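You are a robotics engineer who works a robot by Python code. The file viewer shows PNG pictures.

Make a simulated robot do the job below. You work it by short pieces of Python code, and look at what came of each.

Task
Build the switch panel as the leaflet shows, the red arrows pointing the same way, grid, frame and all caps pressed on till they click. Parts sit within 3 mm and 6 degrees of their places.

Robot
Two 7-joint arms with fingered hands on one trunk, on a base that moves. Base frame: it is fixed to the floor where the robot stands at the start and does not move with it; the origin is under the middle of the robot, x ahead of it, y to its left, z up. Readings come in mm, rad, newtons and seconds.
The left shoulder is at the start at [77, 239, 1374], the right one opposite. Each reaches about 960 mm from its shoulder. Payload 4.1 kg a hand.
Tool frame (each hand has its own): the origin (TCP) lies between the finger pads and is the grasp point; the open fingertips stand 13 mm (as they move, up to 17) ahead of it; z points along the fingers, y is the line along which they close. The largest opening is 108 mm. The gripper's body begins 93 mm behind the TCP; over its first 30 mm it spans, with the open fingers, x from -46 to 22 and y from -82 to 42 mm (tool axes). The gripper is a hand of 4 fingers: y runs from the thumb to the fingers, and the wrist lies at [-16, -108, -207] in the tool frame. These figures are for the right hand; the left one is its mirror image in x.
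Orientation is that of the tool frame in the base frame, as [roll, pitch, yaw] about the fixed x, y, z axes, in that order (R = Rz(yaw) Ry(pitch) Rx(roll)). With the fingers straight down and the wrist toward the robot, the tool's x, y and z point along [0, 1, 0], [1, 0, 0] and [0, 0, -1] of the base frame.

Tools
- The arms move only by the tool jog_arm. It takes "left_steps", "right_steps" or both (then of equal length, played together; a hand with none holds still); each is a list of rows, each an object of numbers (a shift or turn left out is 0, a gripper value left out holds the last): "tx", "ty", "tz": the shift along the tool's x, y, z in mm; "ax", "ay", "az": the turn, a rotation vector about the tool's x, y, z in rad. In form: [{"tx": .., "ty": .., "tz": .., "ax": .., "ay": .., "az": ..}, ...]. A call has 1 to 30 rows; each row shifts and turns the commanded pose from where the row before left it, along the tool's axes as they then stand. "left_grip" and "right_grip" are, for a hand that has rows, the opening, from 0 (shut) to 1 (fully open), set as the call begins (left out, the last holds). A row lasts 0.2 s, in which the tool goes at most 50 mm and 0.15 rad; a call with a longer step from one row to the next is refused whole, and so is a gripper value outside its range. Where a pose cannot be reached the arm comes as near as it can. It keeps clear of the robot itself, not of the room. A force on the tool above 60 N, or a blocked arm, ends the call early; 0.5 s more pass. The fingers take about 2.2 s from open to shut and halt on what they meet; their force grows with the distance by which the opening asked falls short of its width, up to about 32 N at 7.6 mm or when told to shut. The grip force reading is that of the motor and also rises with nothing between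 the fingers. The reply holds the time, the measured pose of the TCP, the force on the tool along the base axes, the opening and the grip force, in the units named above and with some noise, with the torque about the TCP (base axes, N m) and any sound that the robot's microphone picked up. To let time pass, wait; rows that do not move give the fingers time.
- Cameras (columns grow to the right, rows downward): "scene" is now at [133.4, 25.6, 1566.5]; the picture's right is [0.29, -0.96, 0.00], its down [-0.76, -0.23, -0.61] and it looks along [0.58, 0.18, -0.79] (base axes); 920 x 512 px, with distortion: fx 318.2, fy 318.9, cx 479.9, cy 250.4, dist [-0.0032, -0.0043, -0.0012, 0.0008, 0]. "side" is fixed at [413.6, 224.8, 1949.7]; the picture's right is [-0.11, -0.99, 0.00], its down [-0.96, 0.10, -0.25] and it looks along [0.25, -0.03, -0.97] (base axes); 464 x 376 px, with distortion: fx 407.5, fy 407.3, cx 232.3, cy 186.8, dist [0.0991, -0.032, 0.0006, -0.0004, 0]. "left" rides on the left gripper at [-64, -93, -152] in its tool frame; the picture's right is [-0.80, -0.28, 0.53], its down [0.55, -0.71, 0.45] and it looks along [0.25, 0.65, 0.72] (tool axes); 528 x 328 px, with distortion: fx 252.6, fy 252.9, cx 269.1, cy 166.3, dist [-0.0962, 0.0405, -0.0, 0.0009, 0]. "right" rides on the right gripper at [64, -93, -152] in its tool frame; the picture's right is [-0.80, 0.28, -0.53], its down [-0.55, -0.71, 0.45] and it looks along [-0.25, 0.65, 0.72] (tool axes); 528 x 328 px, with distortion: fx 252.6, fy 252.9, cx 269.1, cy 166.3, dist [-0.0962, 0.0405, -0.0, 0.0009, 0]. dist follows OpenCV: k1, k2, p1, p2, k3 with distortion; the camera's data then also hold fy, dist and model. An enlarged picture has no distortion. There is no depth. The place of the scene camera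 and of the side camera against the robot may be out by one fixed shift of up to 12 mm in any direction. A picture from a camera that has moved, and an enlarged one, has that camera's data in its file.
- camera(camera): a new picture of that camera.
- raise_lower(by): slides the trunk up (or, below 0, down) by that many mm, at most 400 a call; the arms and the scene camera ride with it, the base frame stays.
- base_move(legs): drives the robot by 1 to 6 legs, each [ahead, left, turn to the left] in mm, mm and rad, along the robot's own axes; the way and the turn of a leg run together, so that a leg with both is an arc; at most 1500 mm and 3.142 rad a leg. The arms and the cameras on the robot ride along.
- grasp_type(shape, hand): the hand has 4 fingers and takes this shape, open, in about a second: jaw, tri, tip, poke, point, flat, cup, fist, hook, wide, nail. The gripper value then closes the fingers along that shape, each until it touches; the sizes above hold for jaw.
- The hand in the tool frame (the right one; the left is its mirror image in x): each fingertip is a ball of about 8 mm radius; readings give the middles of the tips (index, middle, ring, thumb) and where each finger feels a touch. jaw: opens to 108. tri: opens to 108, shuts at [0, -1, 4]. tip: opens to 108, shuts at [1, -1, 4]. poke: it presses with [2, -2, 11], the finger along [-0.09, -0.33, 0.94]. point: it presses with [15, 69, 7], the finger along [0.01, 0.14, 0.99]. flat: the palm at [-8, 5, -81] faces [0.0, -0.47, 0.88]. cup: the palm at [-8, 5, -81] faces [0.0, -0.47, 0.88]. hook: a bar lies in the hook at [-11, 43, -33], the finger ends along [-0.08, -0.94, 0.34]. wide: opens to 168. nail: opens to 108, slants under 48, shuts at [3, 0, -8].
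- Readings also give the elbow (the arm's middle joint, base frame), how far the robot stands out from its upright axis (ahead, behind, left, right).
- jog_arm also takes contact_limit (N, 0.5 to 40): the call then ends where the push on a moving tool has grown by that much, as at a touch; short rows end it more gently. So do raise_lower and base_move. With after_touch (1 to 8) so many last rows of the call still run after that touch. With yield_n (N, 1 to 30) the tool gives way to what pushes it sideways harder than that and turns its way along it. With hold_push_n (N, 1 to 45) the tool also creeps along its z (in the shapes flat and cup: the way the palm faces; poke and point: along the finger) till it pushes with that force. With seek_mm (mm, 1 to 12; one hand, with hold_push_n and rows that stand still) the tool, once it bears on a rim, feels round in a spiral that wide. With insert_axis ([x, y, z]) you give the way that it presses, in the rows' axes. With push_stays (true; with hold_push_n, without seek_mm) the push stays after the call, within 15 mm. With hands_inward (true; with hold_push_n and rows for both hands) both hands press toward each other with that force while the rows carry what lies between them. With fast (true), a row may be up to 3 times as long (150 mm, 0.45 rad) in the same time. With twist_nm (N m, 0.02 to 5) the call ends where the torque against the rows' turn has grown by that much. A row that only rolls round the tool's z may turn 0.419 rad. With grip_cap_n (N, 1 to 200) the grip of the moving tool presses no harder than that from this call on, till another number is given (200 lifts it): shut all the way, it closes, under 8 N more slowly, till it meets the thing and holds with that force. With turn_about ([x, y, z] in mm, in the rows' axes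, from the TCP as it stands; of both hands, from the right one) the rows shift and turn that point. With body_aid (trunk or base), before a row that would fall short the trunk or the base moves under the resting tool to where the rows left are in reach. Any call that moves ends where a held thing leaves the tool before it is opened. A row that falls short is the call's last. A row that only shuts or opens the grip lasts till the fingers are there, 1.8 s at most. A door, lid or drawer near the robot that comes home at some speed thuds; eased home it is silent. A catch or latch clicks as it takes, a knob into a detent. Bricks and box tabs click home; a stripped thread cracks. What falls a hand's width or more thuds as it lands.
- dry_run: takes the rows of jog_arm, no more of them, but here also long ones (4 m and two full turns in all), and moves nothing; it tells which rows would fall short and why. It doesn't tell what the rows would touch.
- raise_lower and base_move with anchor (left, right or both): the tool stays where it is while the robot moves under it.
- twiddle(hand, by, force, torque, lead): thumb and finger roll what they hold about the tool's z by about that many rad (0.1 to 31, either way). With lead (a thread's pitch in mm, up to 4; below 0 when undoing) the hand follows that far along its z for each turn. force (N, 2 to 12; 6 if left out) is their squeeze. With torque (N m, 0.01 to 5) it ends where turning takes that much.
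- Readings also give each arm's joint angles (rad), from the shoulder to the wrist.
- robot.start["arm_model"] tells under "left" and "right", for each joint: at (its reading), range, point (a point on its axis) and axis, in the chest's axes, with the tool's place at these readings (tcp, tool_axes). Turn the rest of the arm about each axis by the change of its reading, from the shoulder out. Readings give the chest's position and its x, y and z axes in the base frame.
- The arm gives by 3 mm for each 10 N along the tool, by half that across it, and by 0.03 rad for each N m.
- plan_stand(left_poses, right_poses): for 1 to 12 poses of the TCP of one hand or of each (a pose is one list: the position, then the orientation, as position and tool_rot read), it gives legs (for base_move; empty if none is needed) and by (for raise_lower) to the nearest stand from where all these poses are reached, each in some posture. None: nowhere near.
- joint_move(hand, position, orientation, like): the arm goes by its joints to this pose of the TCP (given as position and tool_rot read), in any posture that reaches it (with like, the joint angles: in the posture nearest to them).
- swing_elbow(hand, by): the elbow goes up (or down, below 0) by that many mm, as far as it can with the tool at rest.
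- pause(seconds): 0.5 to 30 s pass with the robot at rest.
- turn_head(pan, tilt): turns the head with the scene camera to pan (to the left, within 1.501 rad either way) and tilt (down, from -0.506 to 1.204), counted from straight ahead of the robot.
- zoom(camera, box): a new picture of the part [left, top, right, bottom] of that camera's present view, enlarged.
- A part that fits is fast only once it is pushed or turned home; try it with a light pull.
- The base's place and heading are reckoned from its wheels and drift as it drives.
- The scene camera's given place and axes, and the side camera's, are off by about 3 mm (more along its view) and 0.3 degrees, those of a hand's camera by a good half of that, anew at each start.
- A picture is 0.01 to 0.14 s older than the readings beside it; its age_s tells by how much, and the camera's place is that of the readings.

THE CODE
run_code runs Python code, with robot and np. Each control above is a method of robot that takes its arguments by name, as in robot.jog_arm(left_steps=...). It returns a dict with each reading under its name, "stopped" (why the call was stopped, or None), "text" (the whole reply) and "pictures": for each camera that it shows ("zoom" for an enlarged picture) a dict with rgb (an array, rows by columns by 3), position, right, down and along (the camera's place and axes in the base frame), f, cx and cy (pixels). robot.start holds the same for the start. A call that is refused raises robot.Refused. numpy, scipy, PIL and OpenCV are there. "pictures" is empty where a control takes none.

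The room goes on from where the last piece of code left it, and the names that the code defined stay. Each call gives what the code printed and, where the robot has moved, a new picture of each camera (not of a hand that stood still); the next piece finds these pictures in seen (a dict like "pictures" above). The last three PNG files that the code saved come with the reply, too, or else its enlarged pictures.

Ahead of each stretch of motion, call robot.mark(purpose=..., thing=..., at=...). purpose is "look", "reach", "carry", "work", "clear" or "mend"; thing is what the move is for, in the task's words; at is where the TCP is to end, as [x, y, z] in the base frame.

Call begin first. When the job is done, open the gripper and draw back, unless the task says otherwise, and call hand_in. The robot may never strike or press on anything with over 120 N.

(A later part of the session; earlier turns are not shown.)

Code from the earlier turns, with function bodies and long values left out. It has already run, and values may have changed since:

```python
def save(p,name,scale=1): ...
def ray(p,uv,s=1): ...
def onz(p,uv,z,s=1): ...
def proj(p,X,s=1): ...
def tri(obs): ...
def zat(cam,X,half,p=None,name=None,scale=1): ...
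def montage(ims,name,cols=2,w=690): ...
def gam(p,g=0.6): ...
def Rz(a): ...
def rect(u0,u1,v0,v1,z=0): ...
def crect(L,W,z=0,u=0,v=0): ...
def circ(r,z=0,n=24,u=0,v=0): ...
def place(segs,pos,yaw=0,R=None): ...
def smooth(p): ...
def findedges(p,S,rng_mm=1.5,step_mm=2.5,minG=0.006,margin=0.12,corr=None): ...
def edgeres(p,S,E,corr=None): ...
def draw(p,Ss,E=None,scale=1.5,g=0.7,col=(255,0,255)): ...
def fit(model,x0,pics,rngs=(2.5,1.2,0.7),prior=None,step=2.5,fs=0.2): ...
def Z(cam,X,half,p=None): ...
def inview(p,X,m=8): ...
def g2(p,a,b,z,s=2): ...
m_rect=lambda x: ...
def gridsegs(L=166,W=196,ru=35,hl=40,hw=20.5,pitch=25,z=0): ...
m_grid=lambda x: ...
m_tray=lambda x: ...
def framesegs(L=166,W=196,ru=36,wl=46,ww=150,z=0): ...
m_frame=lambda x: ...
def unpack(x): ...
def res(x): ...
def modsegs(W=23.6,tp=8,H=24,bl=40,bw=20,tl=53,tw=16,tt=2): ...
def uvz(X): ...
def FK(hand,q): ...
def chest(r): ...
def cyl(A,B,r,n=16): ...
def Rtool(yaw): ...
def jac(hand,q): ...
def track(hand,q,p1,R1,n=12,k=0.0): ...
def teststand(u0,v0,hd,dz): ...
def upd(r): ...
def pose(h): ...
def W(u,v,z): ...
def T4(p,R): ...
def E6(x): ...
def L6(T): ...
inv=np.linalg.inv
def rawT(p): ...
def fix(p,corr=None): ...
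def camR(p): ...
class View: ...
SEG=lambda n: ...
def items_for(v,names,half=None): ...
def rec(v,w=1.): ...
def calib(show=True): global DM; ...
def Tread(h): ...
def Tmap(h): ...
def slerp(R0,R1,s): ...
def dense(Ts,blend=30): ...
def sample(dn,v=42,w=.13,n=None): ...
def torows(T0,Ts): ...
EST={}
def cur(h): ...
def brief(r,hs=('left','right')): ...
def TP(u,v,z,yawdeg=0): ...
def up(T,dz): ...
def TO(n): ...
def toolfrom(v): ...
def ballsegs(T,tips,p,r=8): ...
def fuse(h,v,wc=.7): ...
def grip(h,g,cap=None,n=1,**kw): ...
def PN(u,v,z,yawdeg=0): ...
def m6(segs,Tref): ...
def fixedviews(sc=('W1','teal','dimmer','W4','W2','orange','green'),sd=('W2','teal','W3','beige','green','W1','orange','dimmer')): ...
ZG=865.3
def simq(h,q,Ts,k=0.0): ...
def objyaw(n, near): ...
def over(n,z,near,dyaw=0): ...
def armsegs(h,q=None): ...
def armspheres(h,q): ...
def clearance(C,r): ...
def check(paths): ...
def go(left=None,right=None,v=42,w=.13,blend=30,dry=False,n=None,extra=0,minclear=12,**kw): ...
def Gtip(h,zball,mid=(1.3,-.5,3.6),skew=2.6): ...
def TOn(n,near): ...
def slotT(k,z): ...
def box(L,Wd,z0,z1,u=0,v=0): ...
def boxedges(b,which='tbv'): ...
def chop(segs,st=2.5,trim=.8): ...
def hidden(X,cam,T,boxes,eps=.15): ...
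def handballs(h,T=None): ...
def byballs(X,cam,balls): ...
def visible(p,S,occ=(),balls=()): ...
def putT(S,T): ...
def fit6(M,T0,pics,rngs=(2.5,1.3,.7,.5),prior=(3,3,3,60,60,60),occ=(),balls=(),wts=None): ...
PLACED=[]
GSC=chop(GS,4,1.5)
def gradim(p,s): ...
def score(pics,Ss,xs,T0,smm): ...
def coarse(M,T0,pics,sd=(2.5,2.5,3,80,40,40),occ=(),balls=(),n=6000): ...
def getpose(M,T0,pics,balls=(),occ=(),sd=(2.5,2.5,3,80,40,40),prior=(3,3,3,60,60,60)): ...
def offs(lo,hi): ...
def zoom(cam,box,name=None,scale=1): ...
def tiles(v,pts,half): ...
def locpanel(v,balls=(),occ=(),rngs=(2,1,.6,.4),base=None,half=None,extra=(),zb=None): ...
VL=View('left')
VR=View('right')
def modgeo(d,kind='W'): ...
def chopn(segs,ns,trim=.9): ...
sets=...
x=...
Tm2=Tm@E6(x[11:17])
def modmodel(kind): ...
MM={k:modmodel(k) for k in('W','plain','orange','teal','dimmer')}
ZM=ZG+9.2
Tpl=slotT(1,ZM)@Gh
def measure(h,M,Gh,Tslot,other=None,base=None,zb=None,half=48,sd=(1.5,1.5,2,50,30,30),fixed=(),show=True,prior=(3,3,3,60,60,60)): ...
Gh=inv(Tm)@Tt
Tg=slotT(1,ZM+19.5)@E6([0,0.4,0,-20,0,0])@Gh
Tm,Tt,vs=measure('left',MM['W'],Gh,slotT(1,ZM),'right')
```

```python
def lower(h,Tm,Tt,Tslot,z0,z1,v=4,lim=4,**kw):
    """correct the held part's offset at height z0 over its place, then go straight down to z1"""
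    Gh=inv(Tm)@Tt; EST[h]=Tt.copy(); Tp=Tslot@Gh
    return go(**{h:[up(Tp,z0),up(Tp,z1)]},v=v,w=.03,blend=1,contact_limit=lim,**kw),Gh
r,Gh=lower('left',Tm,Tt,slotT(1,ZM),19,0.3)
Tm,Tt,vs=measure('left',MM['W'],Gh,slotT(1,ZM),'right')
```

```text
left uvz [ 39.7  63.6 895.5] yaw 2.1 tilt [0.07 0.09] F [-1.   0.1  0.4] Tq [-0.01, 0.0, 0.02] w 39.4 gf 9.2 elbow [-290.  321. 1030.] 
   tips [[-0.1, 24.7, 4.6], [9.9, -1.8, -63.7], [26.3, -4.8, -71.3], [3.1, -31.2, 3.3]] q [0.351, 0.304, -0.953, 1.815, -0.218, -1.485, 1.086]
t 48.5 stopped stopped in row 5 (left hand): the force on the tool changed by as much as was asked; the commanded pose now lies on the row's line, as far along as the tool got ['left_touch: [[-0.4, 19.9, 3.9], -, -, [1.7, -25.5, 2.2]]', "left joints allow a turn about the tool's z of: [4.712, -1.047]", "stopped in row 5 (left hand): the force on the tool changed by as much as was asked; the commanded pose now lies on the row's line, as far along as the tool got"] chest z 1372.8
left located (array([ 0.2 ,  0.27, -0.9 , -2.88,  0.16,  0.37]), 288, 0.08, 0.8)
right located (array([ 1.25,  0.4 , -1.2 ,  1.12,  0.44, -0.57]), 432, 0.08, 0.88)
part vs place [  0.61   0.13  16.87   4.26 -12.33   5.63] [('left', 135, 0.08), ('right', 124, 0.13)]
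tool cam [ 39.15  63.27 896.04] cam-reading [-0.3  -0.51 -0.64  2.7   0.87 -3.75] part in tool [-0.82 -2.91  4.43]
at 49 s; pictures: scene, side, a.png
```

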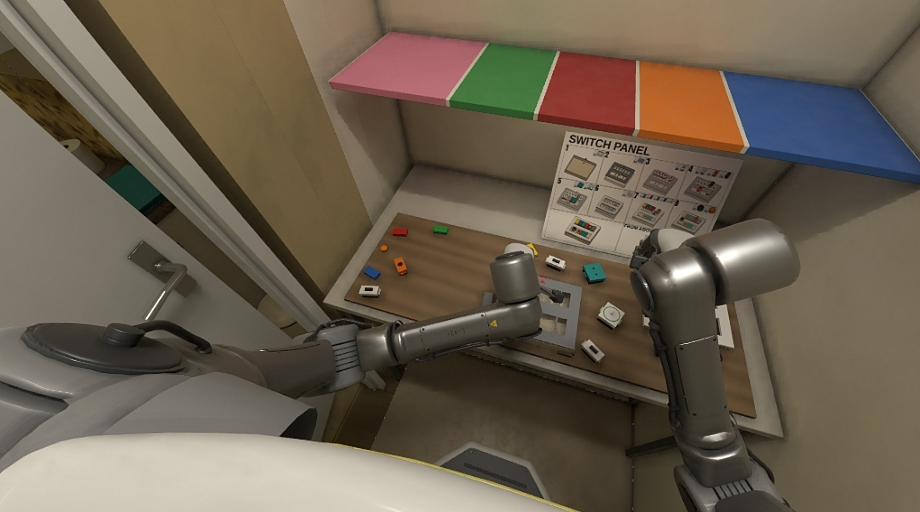

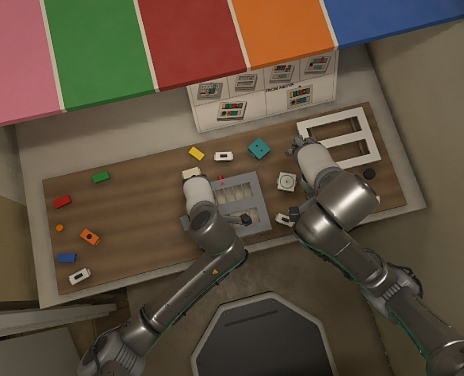

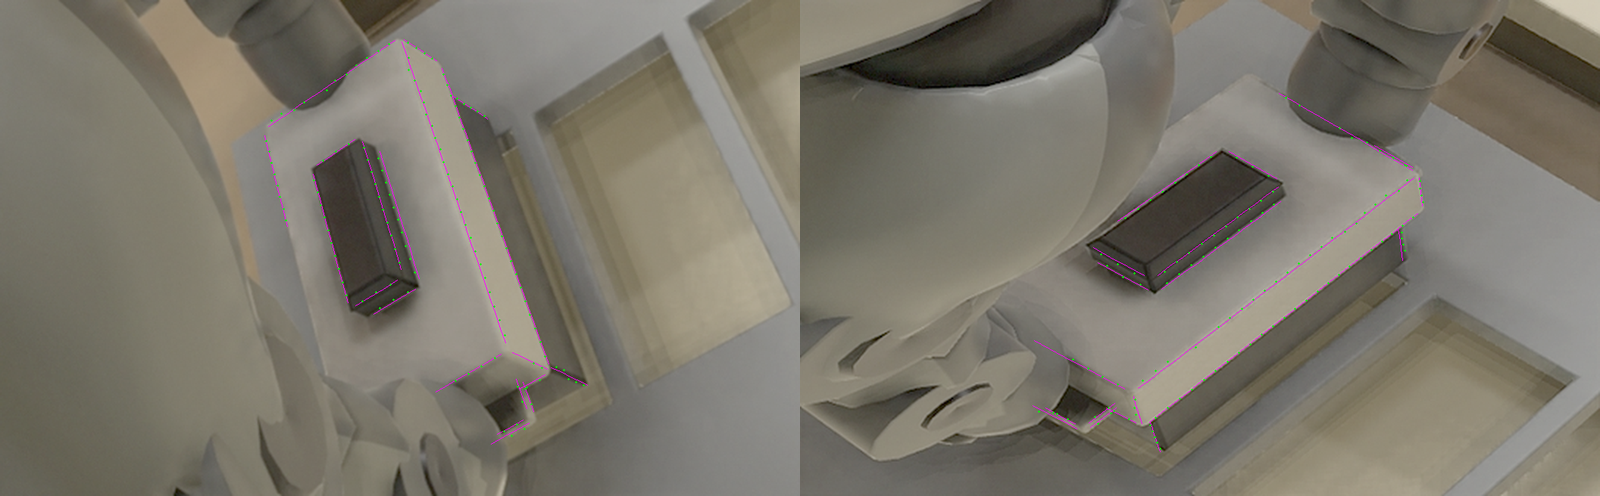

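```python
VL,VR=vs; VS=View('scene'); locpanel(VS,(),(),extra=['teal','dimmer','W4','W1','orange'])
def hl(T,zs,L=40,Wd=20): return putT(np.array(sum([crect(L,Wd,z) for z in zs],[]),float),T)
T3=sets[1][0]@E6(x[17:23]); T4_=sets[2][0]@E6(x[23:29])
a=VL.z((Tm@[-17,-8,-22,1])[:3],16); b=VR.z((Tm@[-17,-8,-22,1])[:3],22); c=VL.z((T3@[0,0,-18,1])[:3],30); d=VS.z((T4_@[0,0,-18,1])[:3],45)
montage([draw(a,[hl(Tm,[-24]),SEG('grid')],scale=2,g=.4),draw(b,[hl(Tm,[-24]),SEG('grid')],scale=2,g=.4),draw(c,hl(T3,[-24]),scale=2,g=.35),draw(d,hl(T4_,[-24]),scale=2,g=.35)],'a.png',2,900)
print(T3[2,3],T4_[2,3])
```

```text
scene located (array([-3.84, -2.12,  0.1 , -2.71,  4.15, -0.42]), 552, 0.09, 0.79)
855.9222806710279 855.3146494922638
at 49 s; pictures: a.png
```

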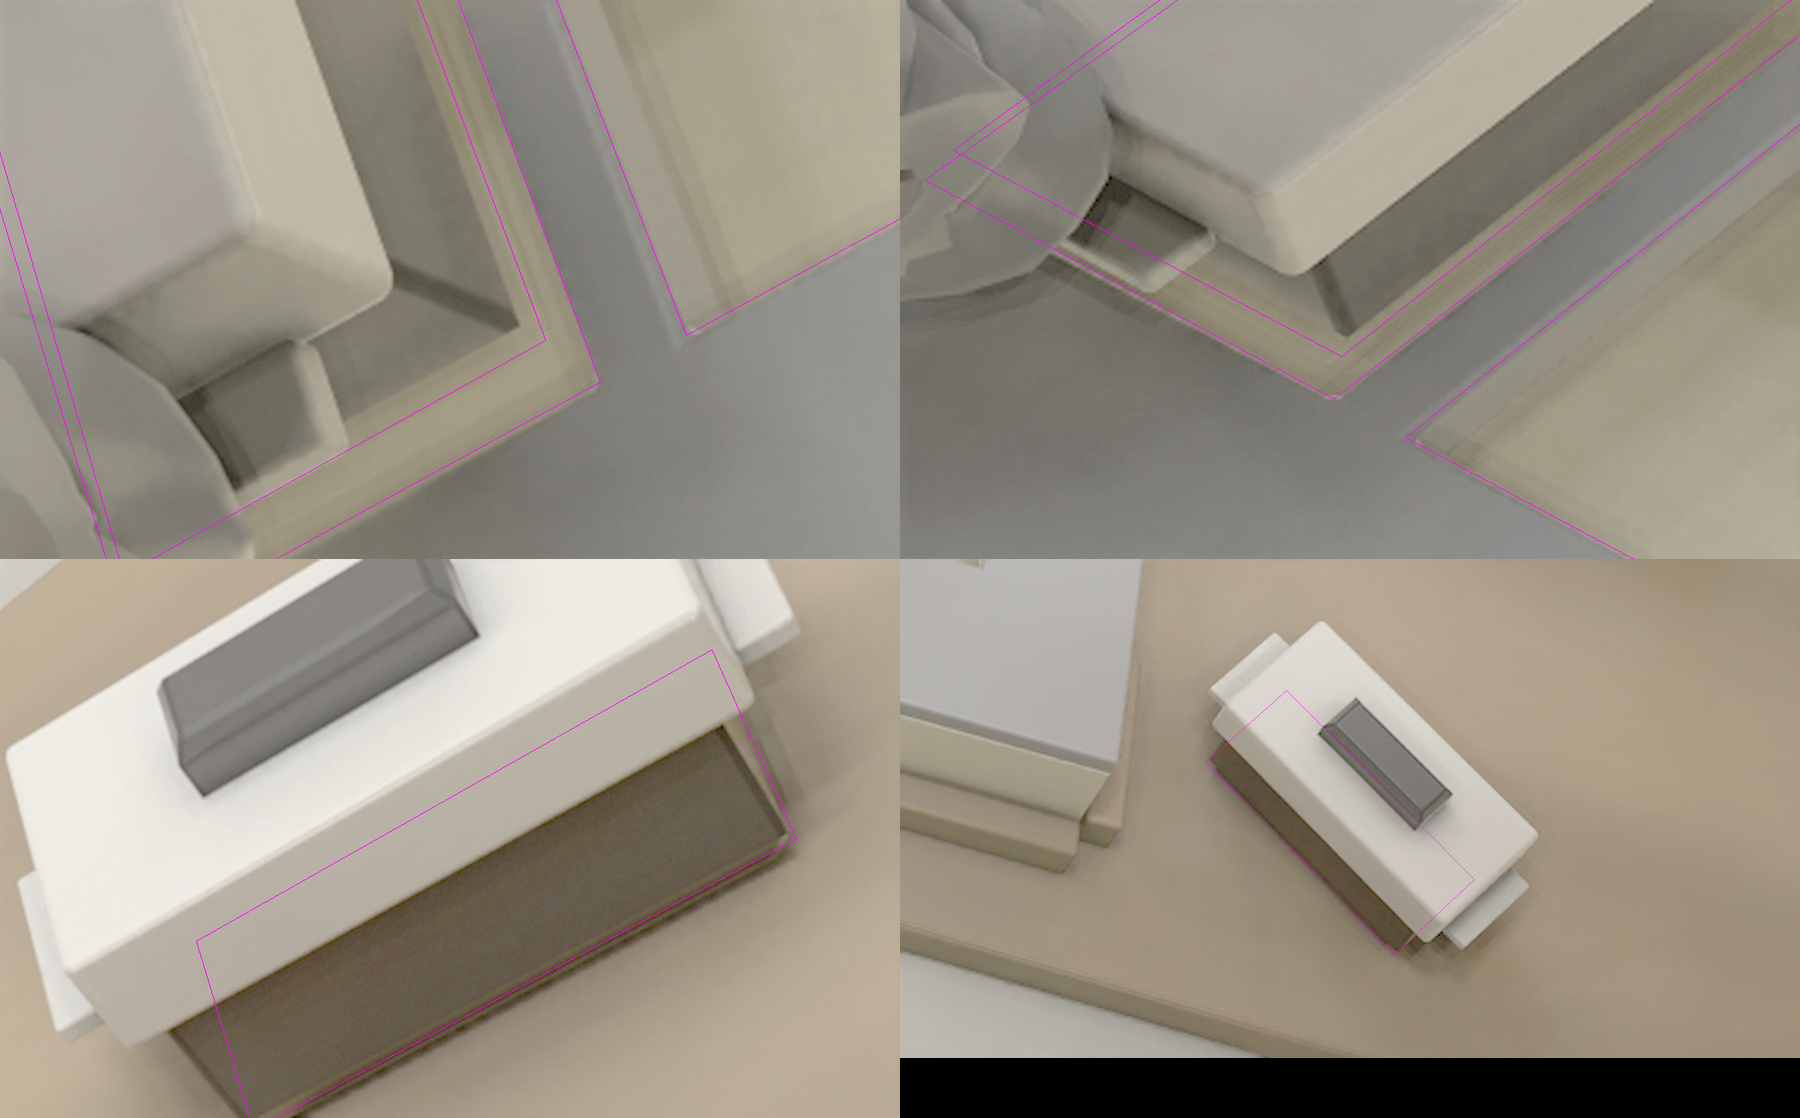

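```python
def debias(Tm,v,d):
    r_=Tm[:3,3]-fix(v.full)['position']; r_/=np.linalg.norm(r_); T=Tm.copy(); T[:3,3]+=r_*d; return T
Tb=debias(Tm,VL,1.8); print(L6(inv(slotT(1,ZM))@Tb))
r,Gh=lower('left',Tb,Tt,slotT(1,ZM),16.5,0.3,lim=5)
Tm,Tt,vs=measure('left',MM['W'],Gh,slotT(1,ZM),'right')
```

```text
[  1.53   0.88  15.52   4.26 -12.33   5.63]
left uvz [ 37.6  63.3 882.4] yaw 1.5 tilt [0.05 0.08] F [ 0.7 -0.1  0.2] Tq [0.0, 0.01, 0.01] w 39.0 gf 9.1 elbow [-296.  316. 1028.] 
   tips [[-0.1, 24.7, 4.6], [9.9, -1.8, -63.7], [26.3, -4.8, -71.3], [3.1, -31.2, 3.3]] q [0.339, 0.3, -0.955, 1.787, -0.211, -1.454, 1.086]
t 50.6 stopped stopped in row 7 (left hand): the force on the tool changed by as much as was asked; the commanded pose now lies on the row's line, as far along as the tool got ['left_touch: [[-0.2, 20.1, 4.2], -, -, [1.8, -24.3, 3.6]]', "left joints allow a turn about the tool's z of: [4.712, -1.047]", "stopped in row 7 (left hand): the force on the tool changed by as much as was asked; the commanded pose now lies on the row's line, as far along as the tool got"] chest z 1372.8
left located (array([  3.42,   4.1 ,   0.62,  19.51, -20.59, -10.74]), 197, 0.13, 0.75)
right located (array([ 1.02,  0.29, -1.29,  0.79,  0.8 , -0.59]), 421, 0.08, 0.86)
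part vs place [  2.75  -0.36   1.17  36.63 -41.43  -8.72] [('left', 125, 0.05), ('right', 101, 0.14)]
tool cam [ 39.82  62.08 881.93] cam-reading [ -1.28   2.15   0.45 -30.85   1.51  -8.08] part in tool [-0.31 -1.64  6.14]
at 51 s; pictures: scene, left, side, a.png
```

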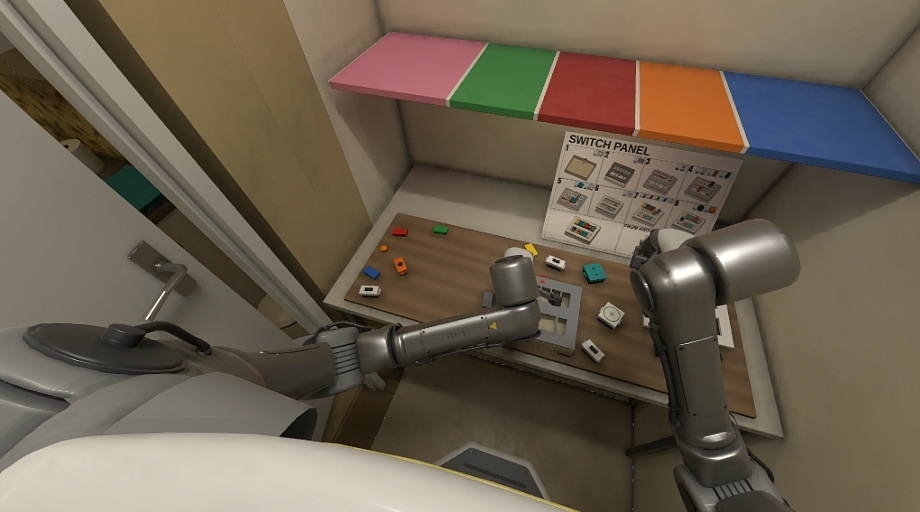

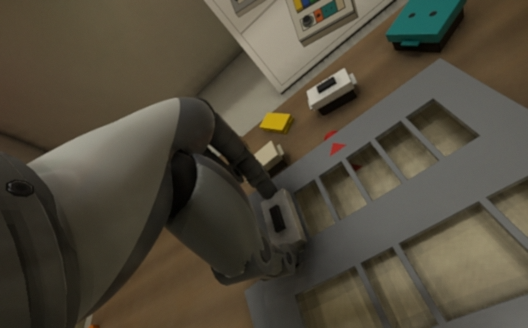

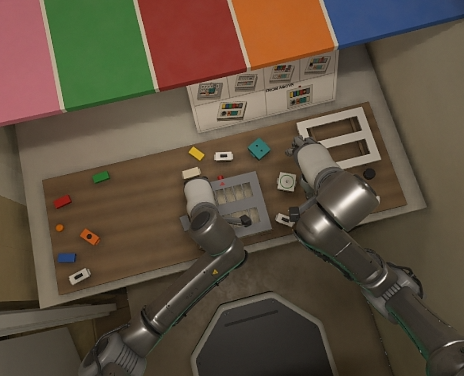

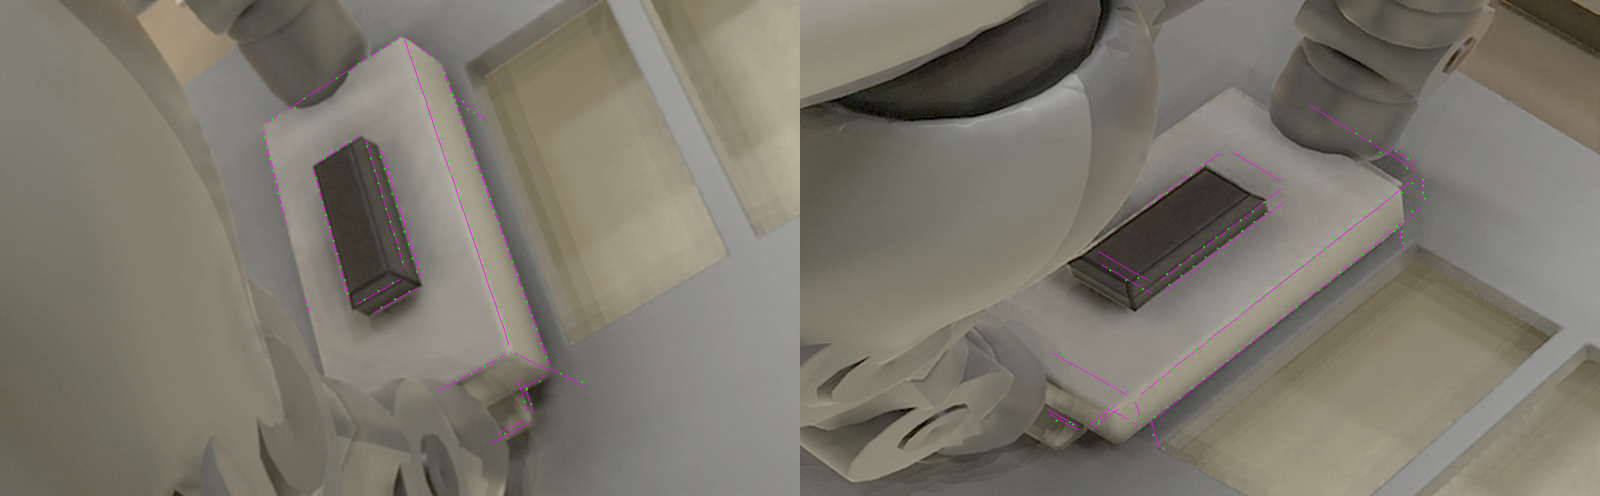

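```python
def release(h,g=0.6):
    r=upd(robot.jog_arm(**{h+'_steps':[{'tz':-.5},{'tz':-.7},{'tz':-.8}],h+'_grip':g})); EST.pop(h,None); brief(r,[h]); return r
robot.mark(purpose='clear',thing='white switch module',at=up(cur('left'),25)[:3,3].round().tolist())
r=release('left')
Tpick=TOn('W1',104)@Gtip('left',-1)
T0=cur('left'); wp=[up(T0,40),up(Tpick,60),up(Tpick,26)]
go(left=wp,dry=True)
```

```text
left uvz [ 35.9  63.1 884. ] yaw 1.6 tilt [0.05 0.08] F [ 0.9 -0.3 -0.3] Tq [-0.01, 0.01, 0.04] w 67.5 gf 0.0 elbow [-296.  316. 1028.] 
   tips [[0.6, 39.9, 4.9], [8.9, -3.8, -50.6], [27.2, -7.6, -60.3], [3.8, -39.7, 3.0]] q [0.339, 0.3, -0.953, 1.794, -0.211, -1.457, 1.082]
t 52.6 stopped None ["left joints allow a turn about the tool's z of: [4.712, -1.047]"] chest z 1372.8
18 rows; clear {'-err': -4, 'leftwall': 74} {'left': ([0.12, 0.0, 0.1, 1.72, -0.68, -1.91, 1.59], [-370.0, 236.0, 997.0])}
at 53 s; pictures: scene, left, side
```

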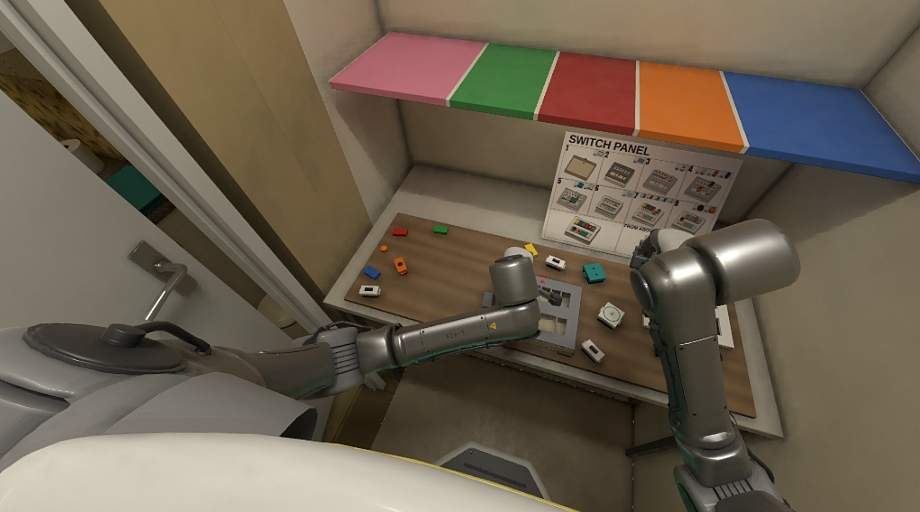

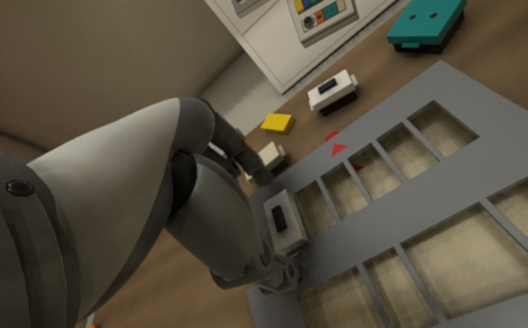

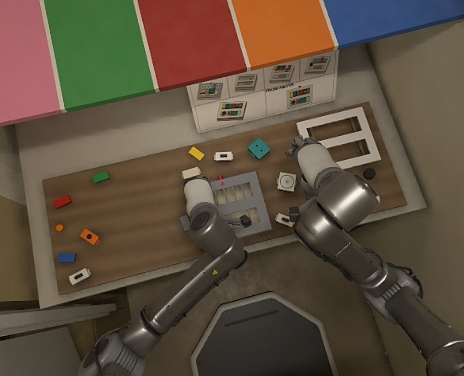

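```python
def precam(v,pics,S,sd=(1.2,1.2,1.2,3,3,3),pivot=None):
    """coarse search of the camera's pose against segments S (map frame)"""
    pv=T4(S.mean((0,1)) if pivot is None else pivot,np.eye(3)); M=dict(S=putT(S,inv(pv)),B=[])
    Tn=coarse(M,pv,pics,sd=sd,n=1500); v.sh['T']=pv@inv(Tn)@v.T()
def locpanel(v,balls=(),occ=(),rngs=(.8,.5,.4),base=None,half=None,extra=(),zb=None,placed=True):
    S=putT(GSC if base is None else base,TO('grid')); oc=[(T,M['B']) for T,M in PLACED]+list(occ)
    if placed: S=np.concatenate([S]+[putT(M['S'],T) for T,M in PLACED])
    S=S[visible(v.full,S,oc,balls)]
    half=half or {'scene':110,'side':75}.get(v.cam,75); T0=v.T()
    pics=tiles(v,[W(u,w,zb or ZG) for u in(45,-40) for w in(48,-48)],half)
    precam(v,pics,S)
    out=v.locate([(p,S) for p in pics]+items_for(v,extra),rngs=rngs,step=9); print(v.cam,'located',L6(inv(T0)@v.T()).round(1),out[1:]); return out
Ms={'S':MM['W']['S'][MM['W']['S'][:,:,2].min(1)>-9.3],'B':MM['W']['B']}
Tm,Tt,vs=measure('left',Ms,inv(slotT(1,ZM))@cur('left'),slotT(1,ZM),None,sd=(1,1,1,10,10,15))
Tm,Tt,vs=measure('left',Ms,inv(slotT(1,ZM))@cur('left'),slotT(1,ZM),'right',sd=(1,1,1,10,10,15))
```

```text
left located [-0.7  2.   0.8  0.7  0.5 -0.7] (269, 0.09, 0.81)
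part vs place [ 0.57  0.11  0.23  9.55 15.75 -4.44] [('left', 153, 0.04)]
tool cam [ 36.69  62.51 884.06] cam-reading [-0.61  0.8  -0.1   0.25 -1.59 -2.09] part in tool [-0.54 -0.67  9.29]
left located [-0.4  1.7  0.6 -0.9 -0.9 -0.4] (269, 0.08, 0.81)
right located [ 1.2  0.4 -1.3  1.   0.3 -0.4] (419, 0.08, 0.85)
part vs place [-0.13 -0.13  0.76  9.46  4.07 -6.05] [('left', 155, 0.05), ('right', 143, 0.14)]
tool cam [ 36.55  62.42 884.25] cam-reading [-0.68  0.68 -0.3   0.8   0.03 -3.32] part in tool [-0.66 -1.21  8.91]
at 53 s; pictures: a.png
```

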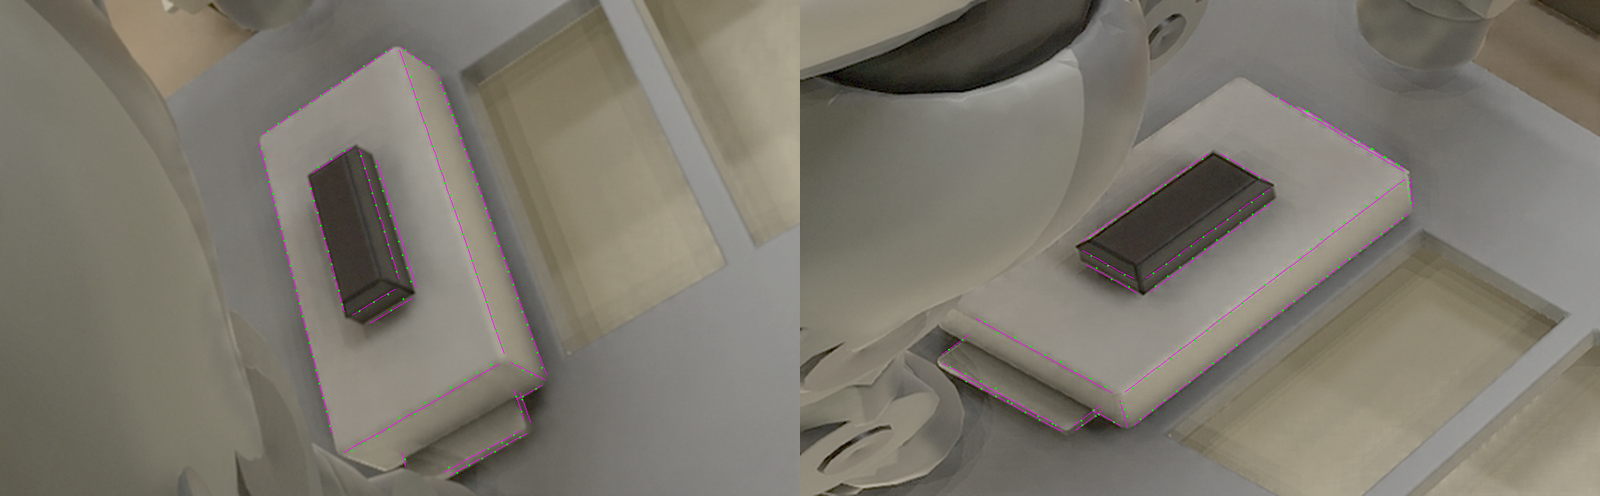

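```python
rec(vs[0]);rec(vs[1]); calib()
PLACED.append((slotT(1,ZM)@E6([0.4,0,0,0,0,-4]),Ms)); GONE={'W2'}
MID={'left':(1.0,-2.0,3.7),'right':(1.0,-2.0,3.7)}
Tpick=TOn('W1',104)@Gtip('left',-.5,MID['left'])
robot.mark(purpose='reach',thing='white switch module',at=Tpick[:3,3].round().tolist())
T0=cur('left'); wp=[up(T0,40),up(Tpick,55),up(Tpick,24)]
r=go(left=wp,blend=[25,20])
```

```text
D [-1.11  0.54 -0.33 -1.24  0.05 -1.47] {'scene': array([-5.98,  6.23, 11.92, -2.58,  1.14,  2.21]), 'left': array([-0.01,  2.14, -0.14, -0.24,  0.64, -3.06]), 'right': array([ 0.52, -0.96,  0.13,  1.38,  3.92, -0.04])} rms 0.69
18 rows; clear {'-err': -4, 'leftwall': 72} {'left': ([0.11, 0.01, 0.09, 1.72, -0.66, -1.92, 1.6], [-372.0, 241.0, 997.0])} 
left reading - plan (tool axes) [ 1.9 -0.6 -0.5 -4.7  3.4 -2.7]
left uvz [-75.  415.9 883.8] yaw 106.7 tilt [-0.01  0.  ] F [-0.  -0.1  0.2] Tq [-0.02, 0.0, 0.0] w 67.4 gf 0.2 elbow [-379.  253.  999.] 
   tips [[0.6, 39.9, 4.9], [8.9, -3.8, -50.6], [27.2, -7.6, -60.3], [3.8, -39.7, 3.0]] q [0.099, 0.033, 0.056, 1.738, -0.646, -1.944, 1.621]
t 56.8 stopped None ["left joints allow a turn about the tool's z of: [5.934, -0.524]"] chest z 1373.0
at 57 s; pictures: scene, left, side
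```

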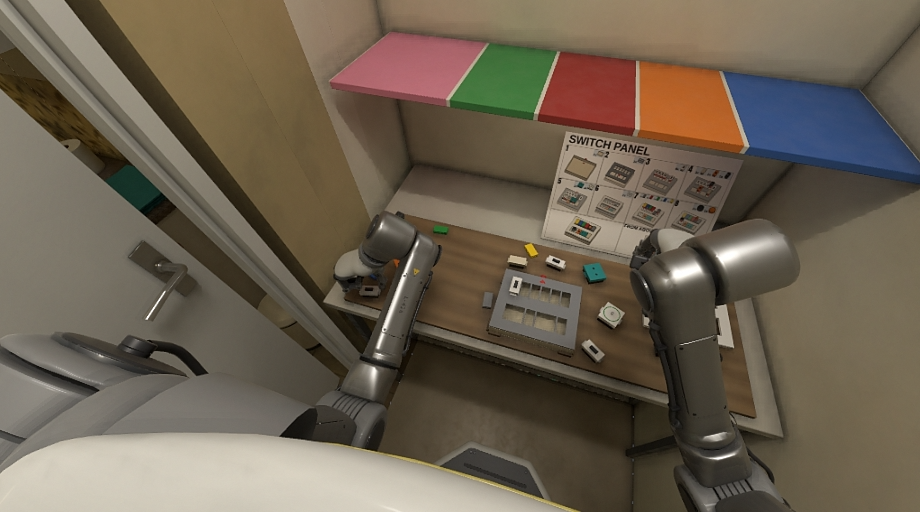

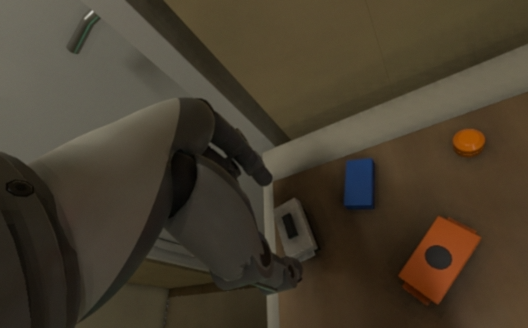

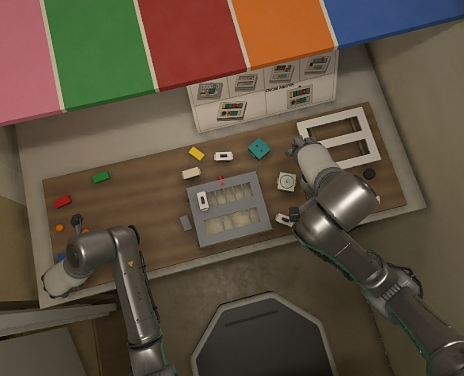

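```python
def aim(h,T0,M,half=48,show=True,bias=.4):
    v=View(h); Tt=toolfrom(v); balls=handballs(h,Tt); p=v.z(T0[:3,3]-[0,0,5],half)
    Tm,st,ims=getpose(M,T0,[p],balls=balls,sd=(2,2,1.2,3,3,15),prior=(3,3,.6,2,2,30)); Tm=debias(Tm,v,bias)
    print('part seen - map',L6(inv(T0)@Tm).round(1),st,'cam-reading',L6(inv(Tmap(h))@Tt).round(1)); EST[h]=Tt
    if show: save(ims[0],'b.png')
    e=L6(inv(T0)@Tm); e[3:5]=0; return T0@E6(e)
def pick(h,Tobj,G,cap=9,lim=4):
    Tp=Tobj@G; d=cur(h)[2,3]-Tp[2,3]
    r=go(**{h:[up(Tp,d*.6),Tp]},v=10,blend=6,contact_limit=lim)
    assert not r['stopped']
    r=grip(h,0,cap); return r
To=aim('left',TOn('W1',104),MM['W'])
assert np.linalg.norm(L6(inv(TOn('W1',104))@To)[:3])<3.5
r=pick('left',To,Gtip('left',-.5,MID['left']))
v=View('left'); c=v.box([200,140,350,290]); save(gam(c,.45),'a.png',1.5)
```

```text
part seen - map [-0.3  1.  -0.1  0.9 -0.3  2.5] [('left', 161, 0.07)] cam-reading [-0.7 -0.7 -0.  -1.3 -1.7 -2.2]
left reading - plan (tool axes) [-1.1 -0.2 -0.7  4.5  2.4  0.8]
left uvz [-73.  416.6 860. ] yaw 106.6 tilt [-0.   -0.01] F [0.  0.3 1.2] Tq [0.0, -0.02, 0.0] w 67.4 gf 0.0 elbow [-382.  247.  994.] 
   tips [[0.6, 39.9, 4.9], [8.9, -3.8, -50.6], [27.2, -7.6, -60.3], [3.8, -39.7, 3.0]] q [0.089, 0.024, 0.065, 1.682, -0.632, -1.883, 1.656]
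t 58.4 stopped None ["left joints allow a turn about the tool's z of: [6.283, -2.269]"] chest z 1373.0
left uvz [-72.8 416.6 860.5] yaw 106.6 tilt [-0.   -0.01] F [-0.5  0.5  0.7] Tq [0.01, 0.01, 0.02] w 47.6 gf 4.8 elbow [-382.  247.  994.] 
   tips [[-0.6, 29.4, 4.4], [8.9, -3.8, -50.6], [27.2, -7.6, -60.3], [2.6, -33.8, 2.6]] q [0.089, 0.024, 0.065, 1.682, -0.632, -1.883, 1.656]
t 59.9 stopped None ['left_mean force: [-0.16, -0.17, 0.33]', 'left_touch: [[0.1, 23.8, 7.7], -, -, [3.3, -29.3, 8.7]]', 'right_mean force: [-0.07, -0.08, 0.15]', "left joints allow a turn about the tool's z of: [6.283, -2.269]"] chest z 1373.0
at 60 s; pictures: scene, left, side, b.png, a.png
```

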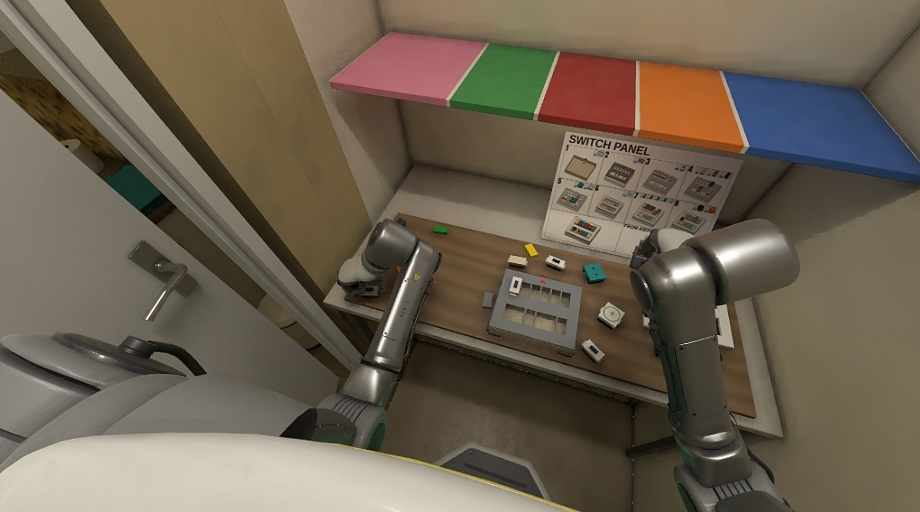

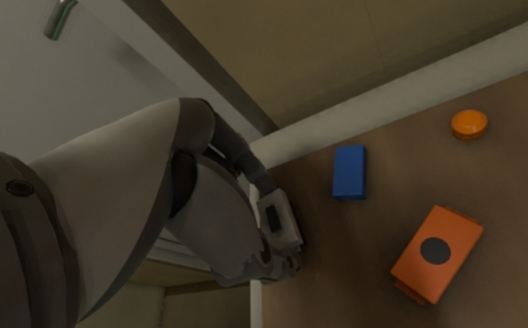

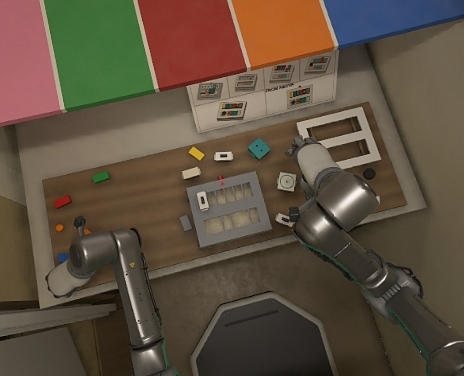

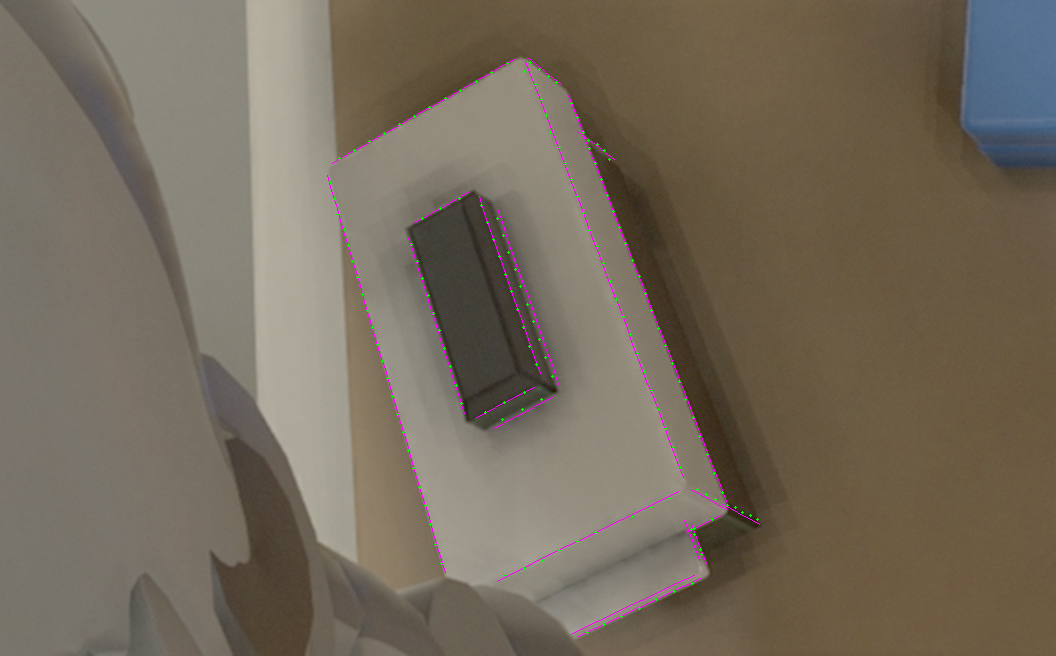

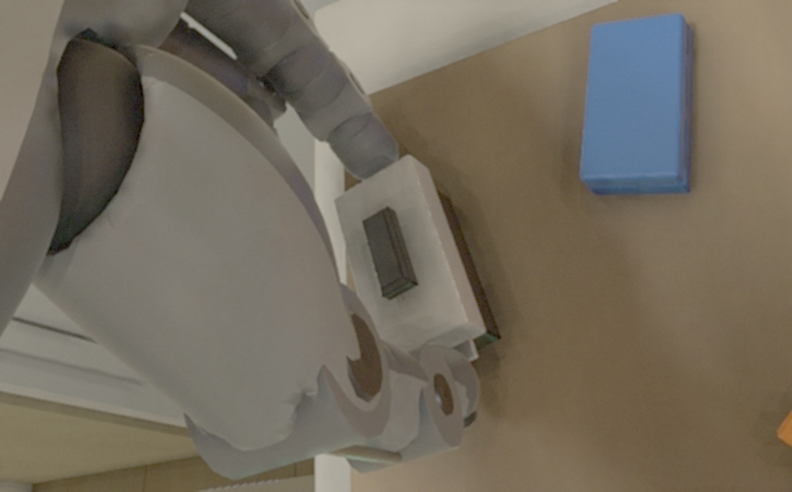

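```python
robot.mark(purpose='carry',thing='white switch module',at=W(38,37.5,881).round().tolist())
r=go(left=[up(cur('left'),2)],n=2,extra=1)
t=[l for l in r['text'].split('\n') if l.startswith('left_touch')]; print(t)
v=View('left'); Tt=toolfrom(v); Tm,st,ims=getpose(MM['W'],To,[v.z(To[:3,3]-[0,0,5],48)],balls=handballs('left',Tt),sd=(1.5,1.5,1.5,30,30,20)); print(L6(inv(To)@Tm),(inv(Tt)@Tm)[:3,3],st); save(ims[0],'a.png')
```

```text
left reading - plan (tool axes) [ 0.8 -0.1  0.5  1.8  1.   0.3]
left uvz [-74.2 416.3 861.2] yaw 106.6 tilt [-0.   -0.01] F [-0.9  0.1  0.3] Tq [-0.01, 0.01, 0.01] w 40.6 gf 9.1 elbow [-382.  247.  994.] 
   tips [[-0.7, 25.4, 4.2], [9.1, -2.6, -62.1], [27.0, -4.3, -69.6], [3.9, -29.7, 3.4]] q [0.089, 0.024, 0.065, 1.688, -0.634, -1.887, 1.655]
t 61.0 stopped None ['left_touch: [[-1.1, 21.0, 6.3], -, -, [1.9, -25.6, 3.9]]', "left joints allow a turn about the tool's z of: [6.283, -2.269]"] chest z 1373.0
['left_touch: [[-1.1, 21.0, 6.3], -, -, [1.9, -25.6, 3.9]]']
[ 0.49 -0.67  1.27 -0.42 12.64 -2.02] [ 1.78 -1.44  5.28] [('left', 123, 0.1)]
at 61 s; pictures: scene, left, side, a.png
```

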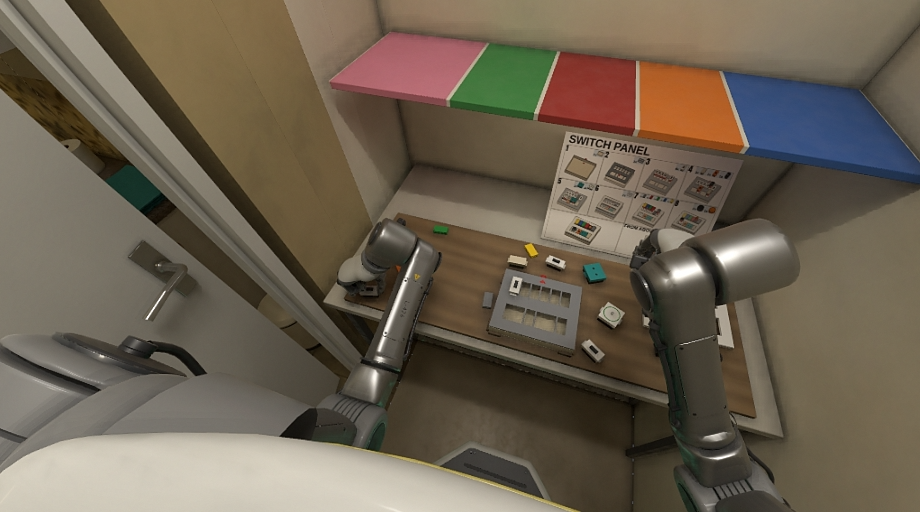

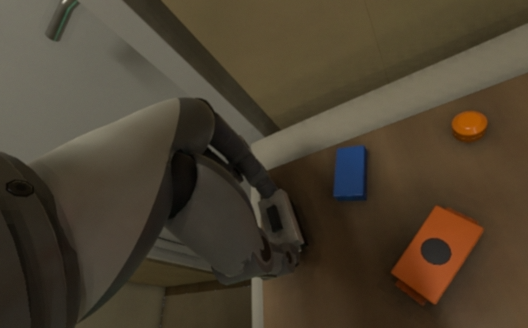

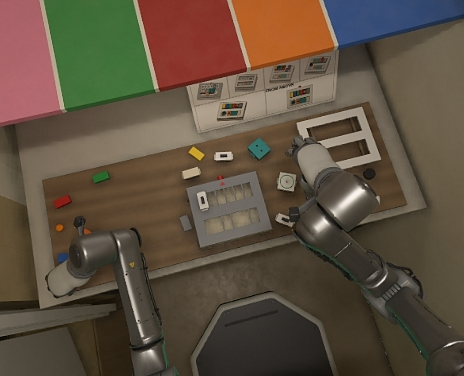

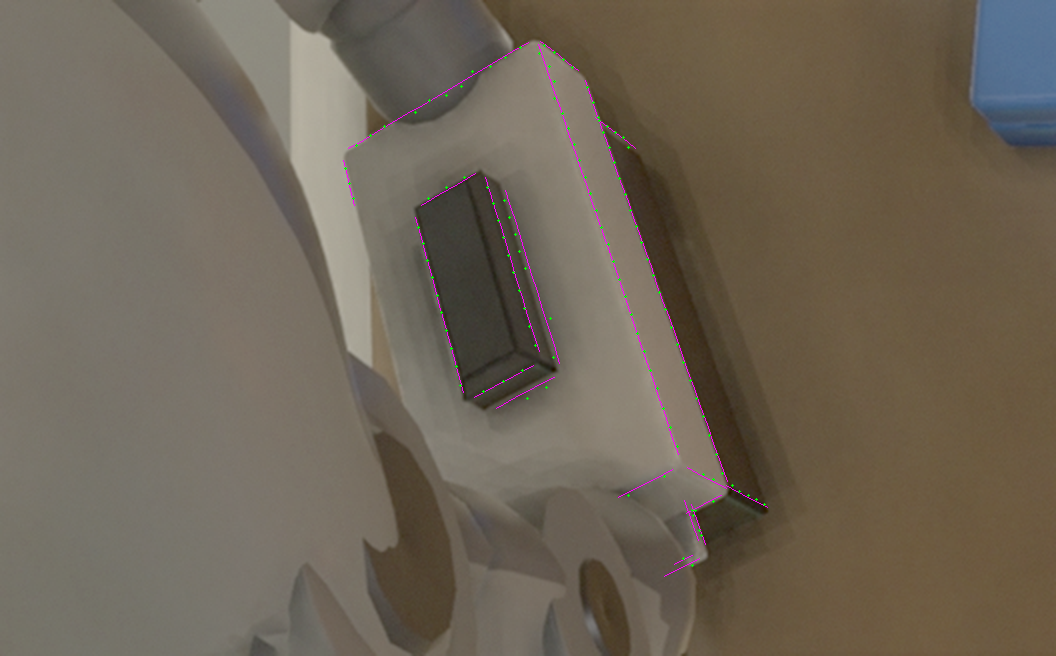

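```python
def carry(h,Gh,Tslot,hover=26,lift=50,top=48,**kw):
    Tpl=Tslot@Gh; T0=cur(h); z=max(T0[2,3]+lift,Tpl[2,3]+top)
    return go(**{h:[up(T0,z-T0[2,3]),up(Tpl,z-Tpl[2,3]),up(Tpl,hover)]},blend=[28,18],extra=1,**kw)
Tb=debias(Tm,v,.5); e=L6(inv(To)@Tb); e[3:5]=0; Gh=inv(To@E6(e))@Tt
r=carry('left',Gh,slotT(2,ZM))
Tm,Tt,vs=measure('left',MM['W'],Gh,slotT(2,ZM))
```

```text
18 rows; clear {'-err': 0, 'leftwall': 73, 'arms': 78} {'left': ([0.22, 0.01, -0.66, 1.76, -0.31, -1.45, 0.75], [-340.0, 215.0, 1005.0])} 
left reading - plan (tool axes) [ 1.1 -0.2  0.1 -1.4  0.8  0.2]
left uvz [ 37.   36.8 906.1] yaw 2.8 tilt [-0.  0.] F [-0.3  0.3  0.2] Tq [0.0, -0.01, 0.03] w 40.4 gf 9.3 elbow [-294.  284. 1023.] 
   tips [[-0.7, 25.4, 4.2], [9.2, -2.7, -63.2], [26.3, -4.1, -70.8], [3.9, -29.7, 3.4]] q [0.335, 0.211, -0.862, 1.815, -0.161, -1.51, 1.019]
t 65.2 stopped None ['left_touch: [[-1.3, 20.6, 5.6], -, -, [2.8, -24.8, 4.0]]', "left joints allow a turn about the tool's z of: [4.538, -0.873]"] chest z 1372.9
left located [-0.4  0.9 -0.4  4.3  2.5 -1.8] (396, 0.08, 0.77)
part vs place [ 1.02 -0.38 26.55 -7.99 31.83  0.23] [('left', 126, 0.05)]
tool cam [ 37.71  35.52 906.93] cam-reading [-1.26  0.62 -0.86 -4.32 -5.3   2.5 ] part in tool [ 1.75 -0.66  5.88]
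at 65 s; pictures: scene, left, side, a.png
```

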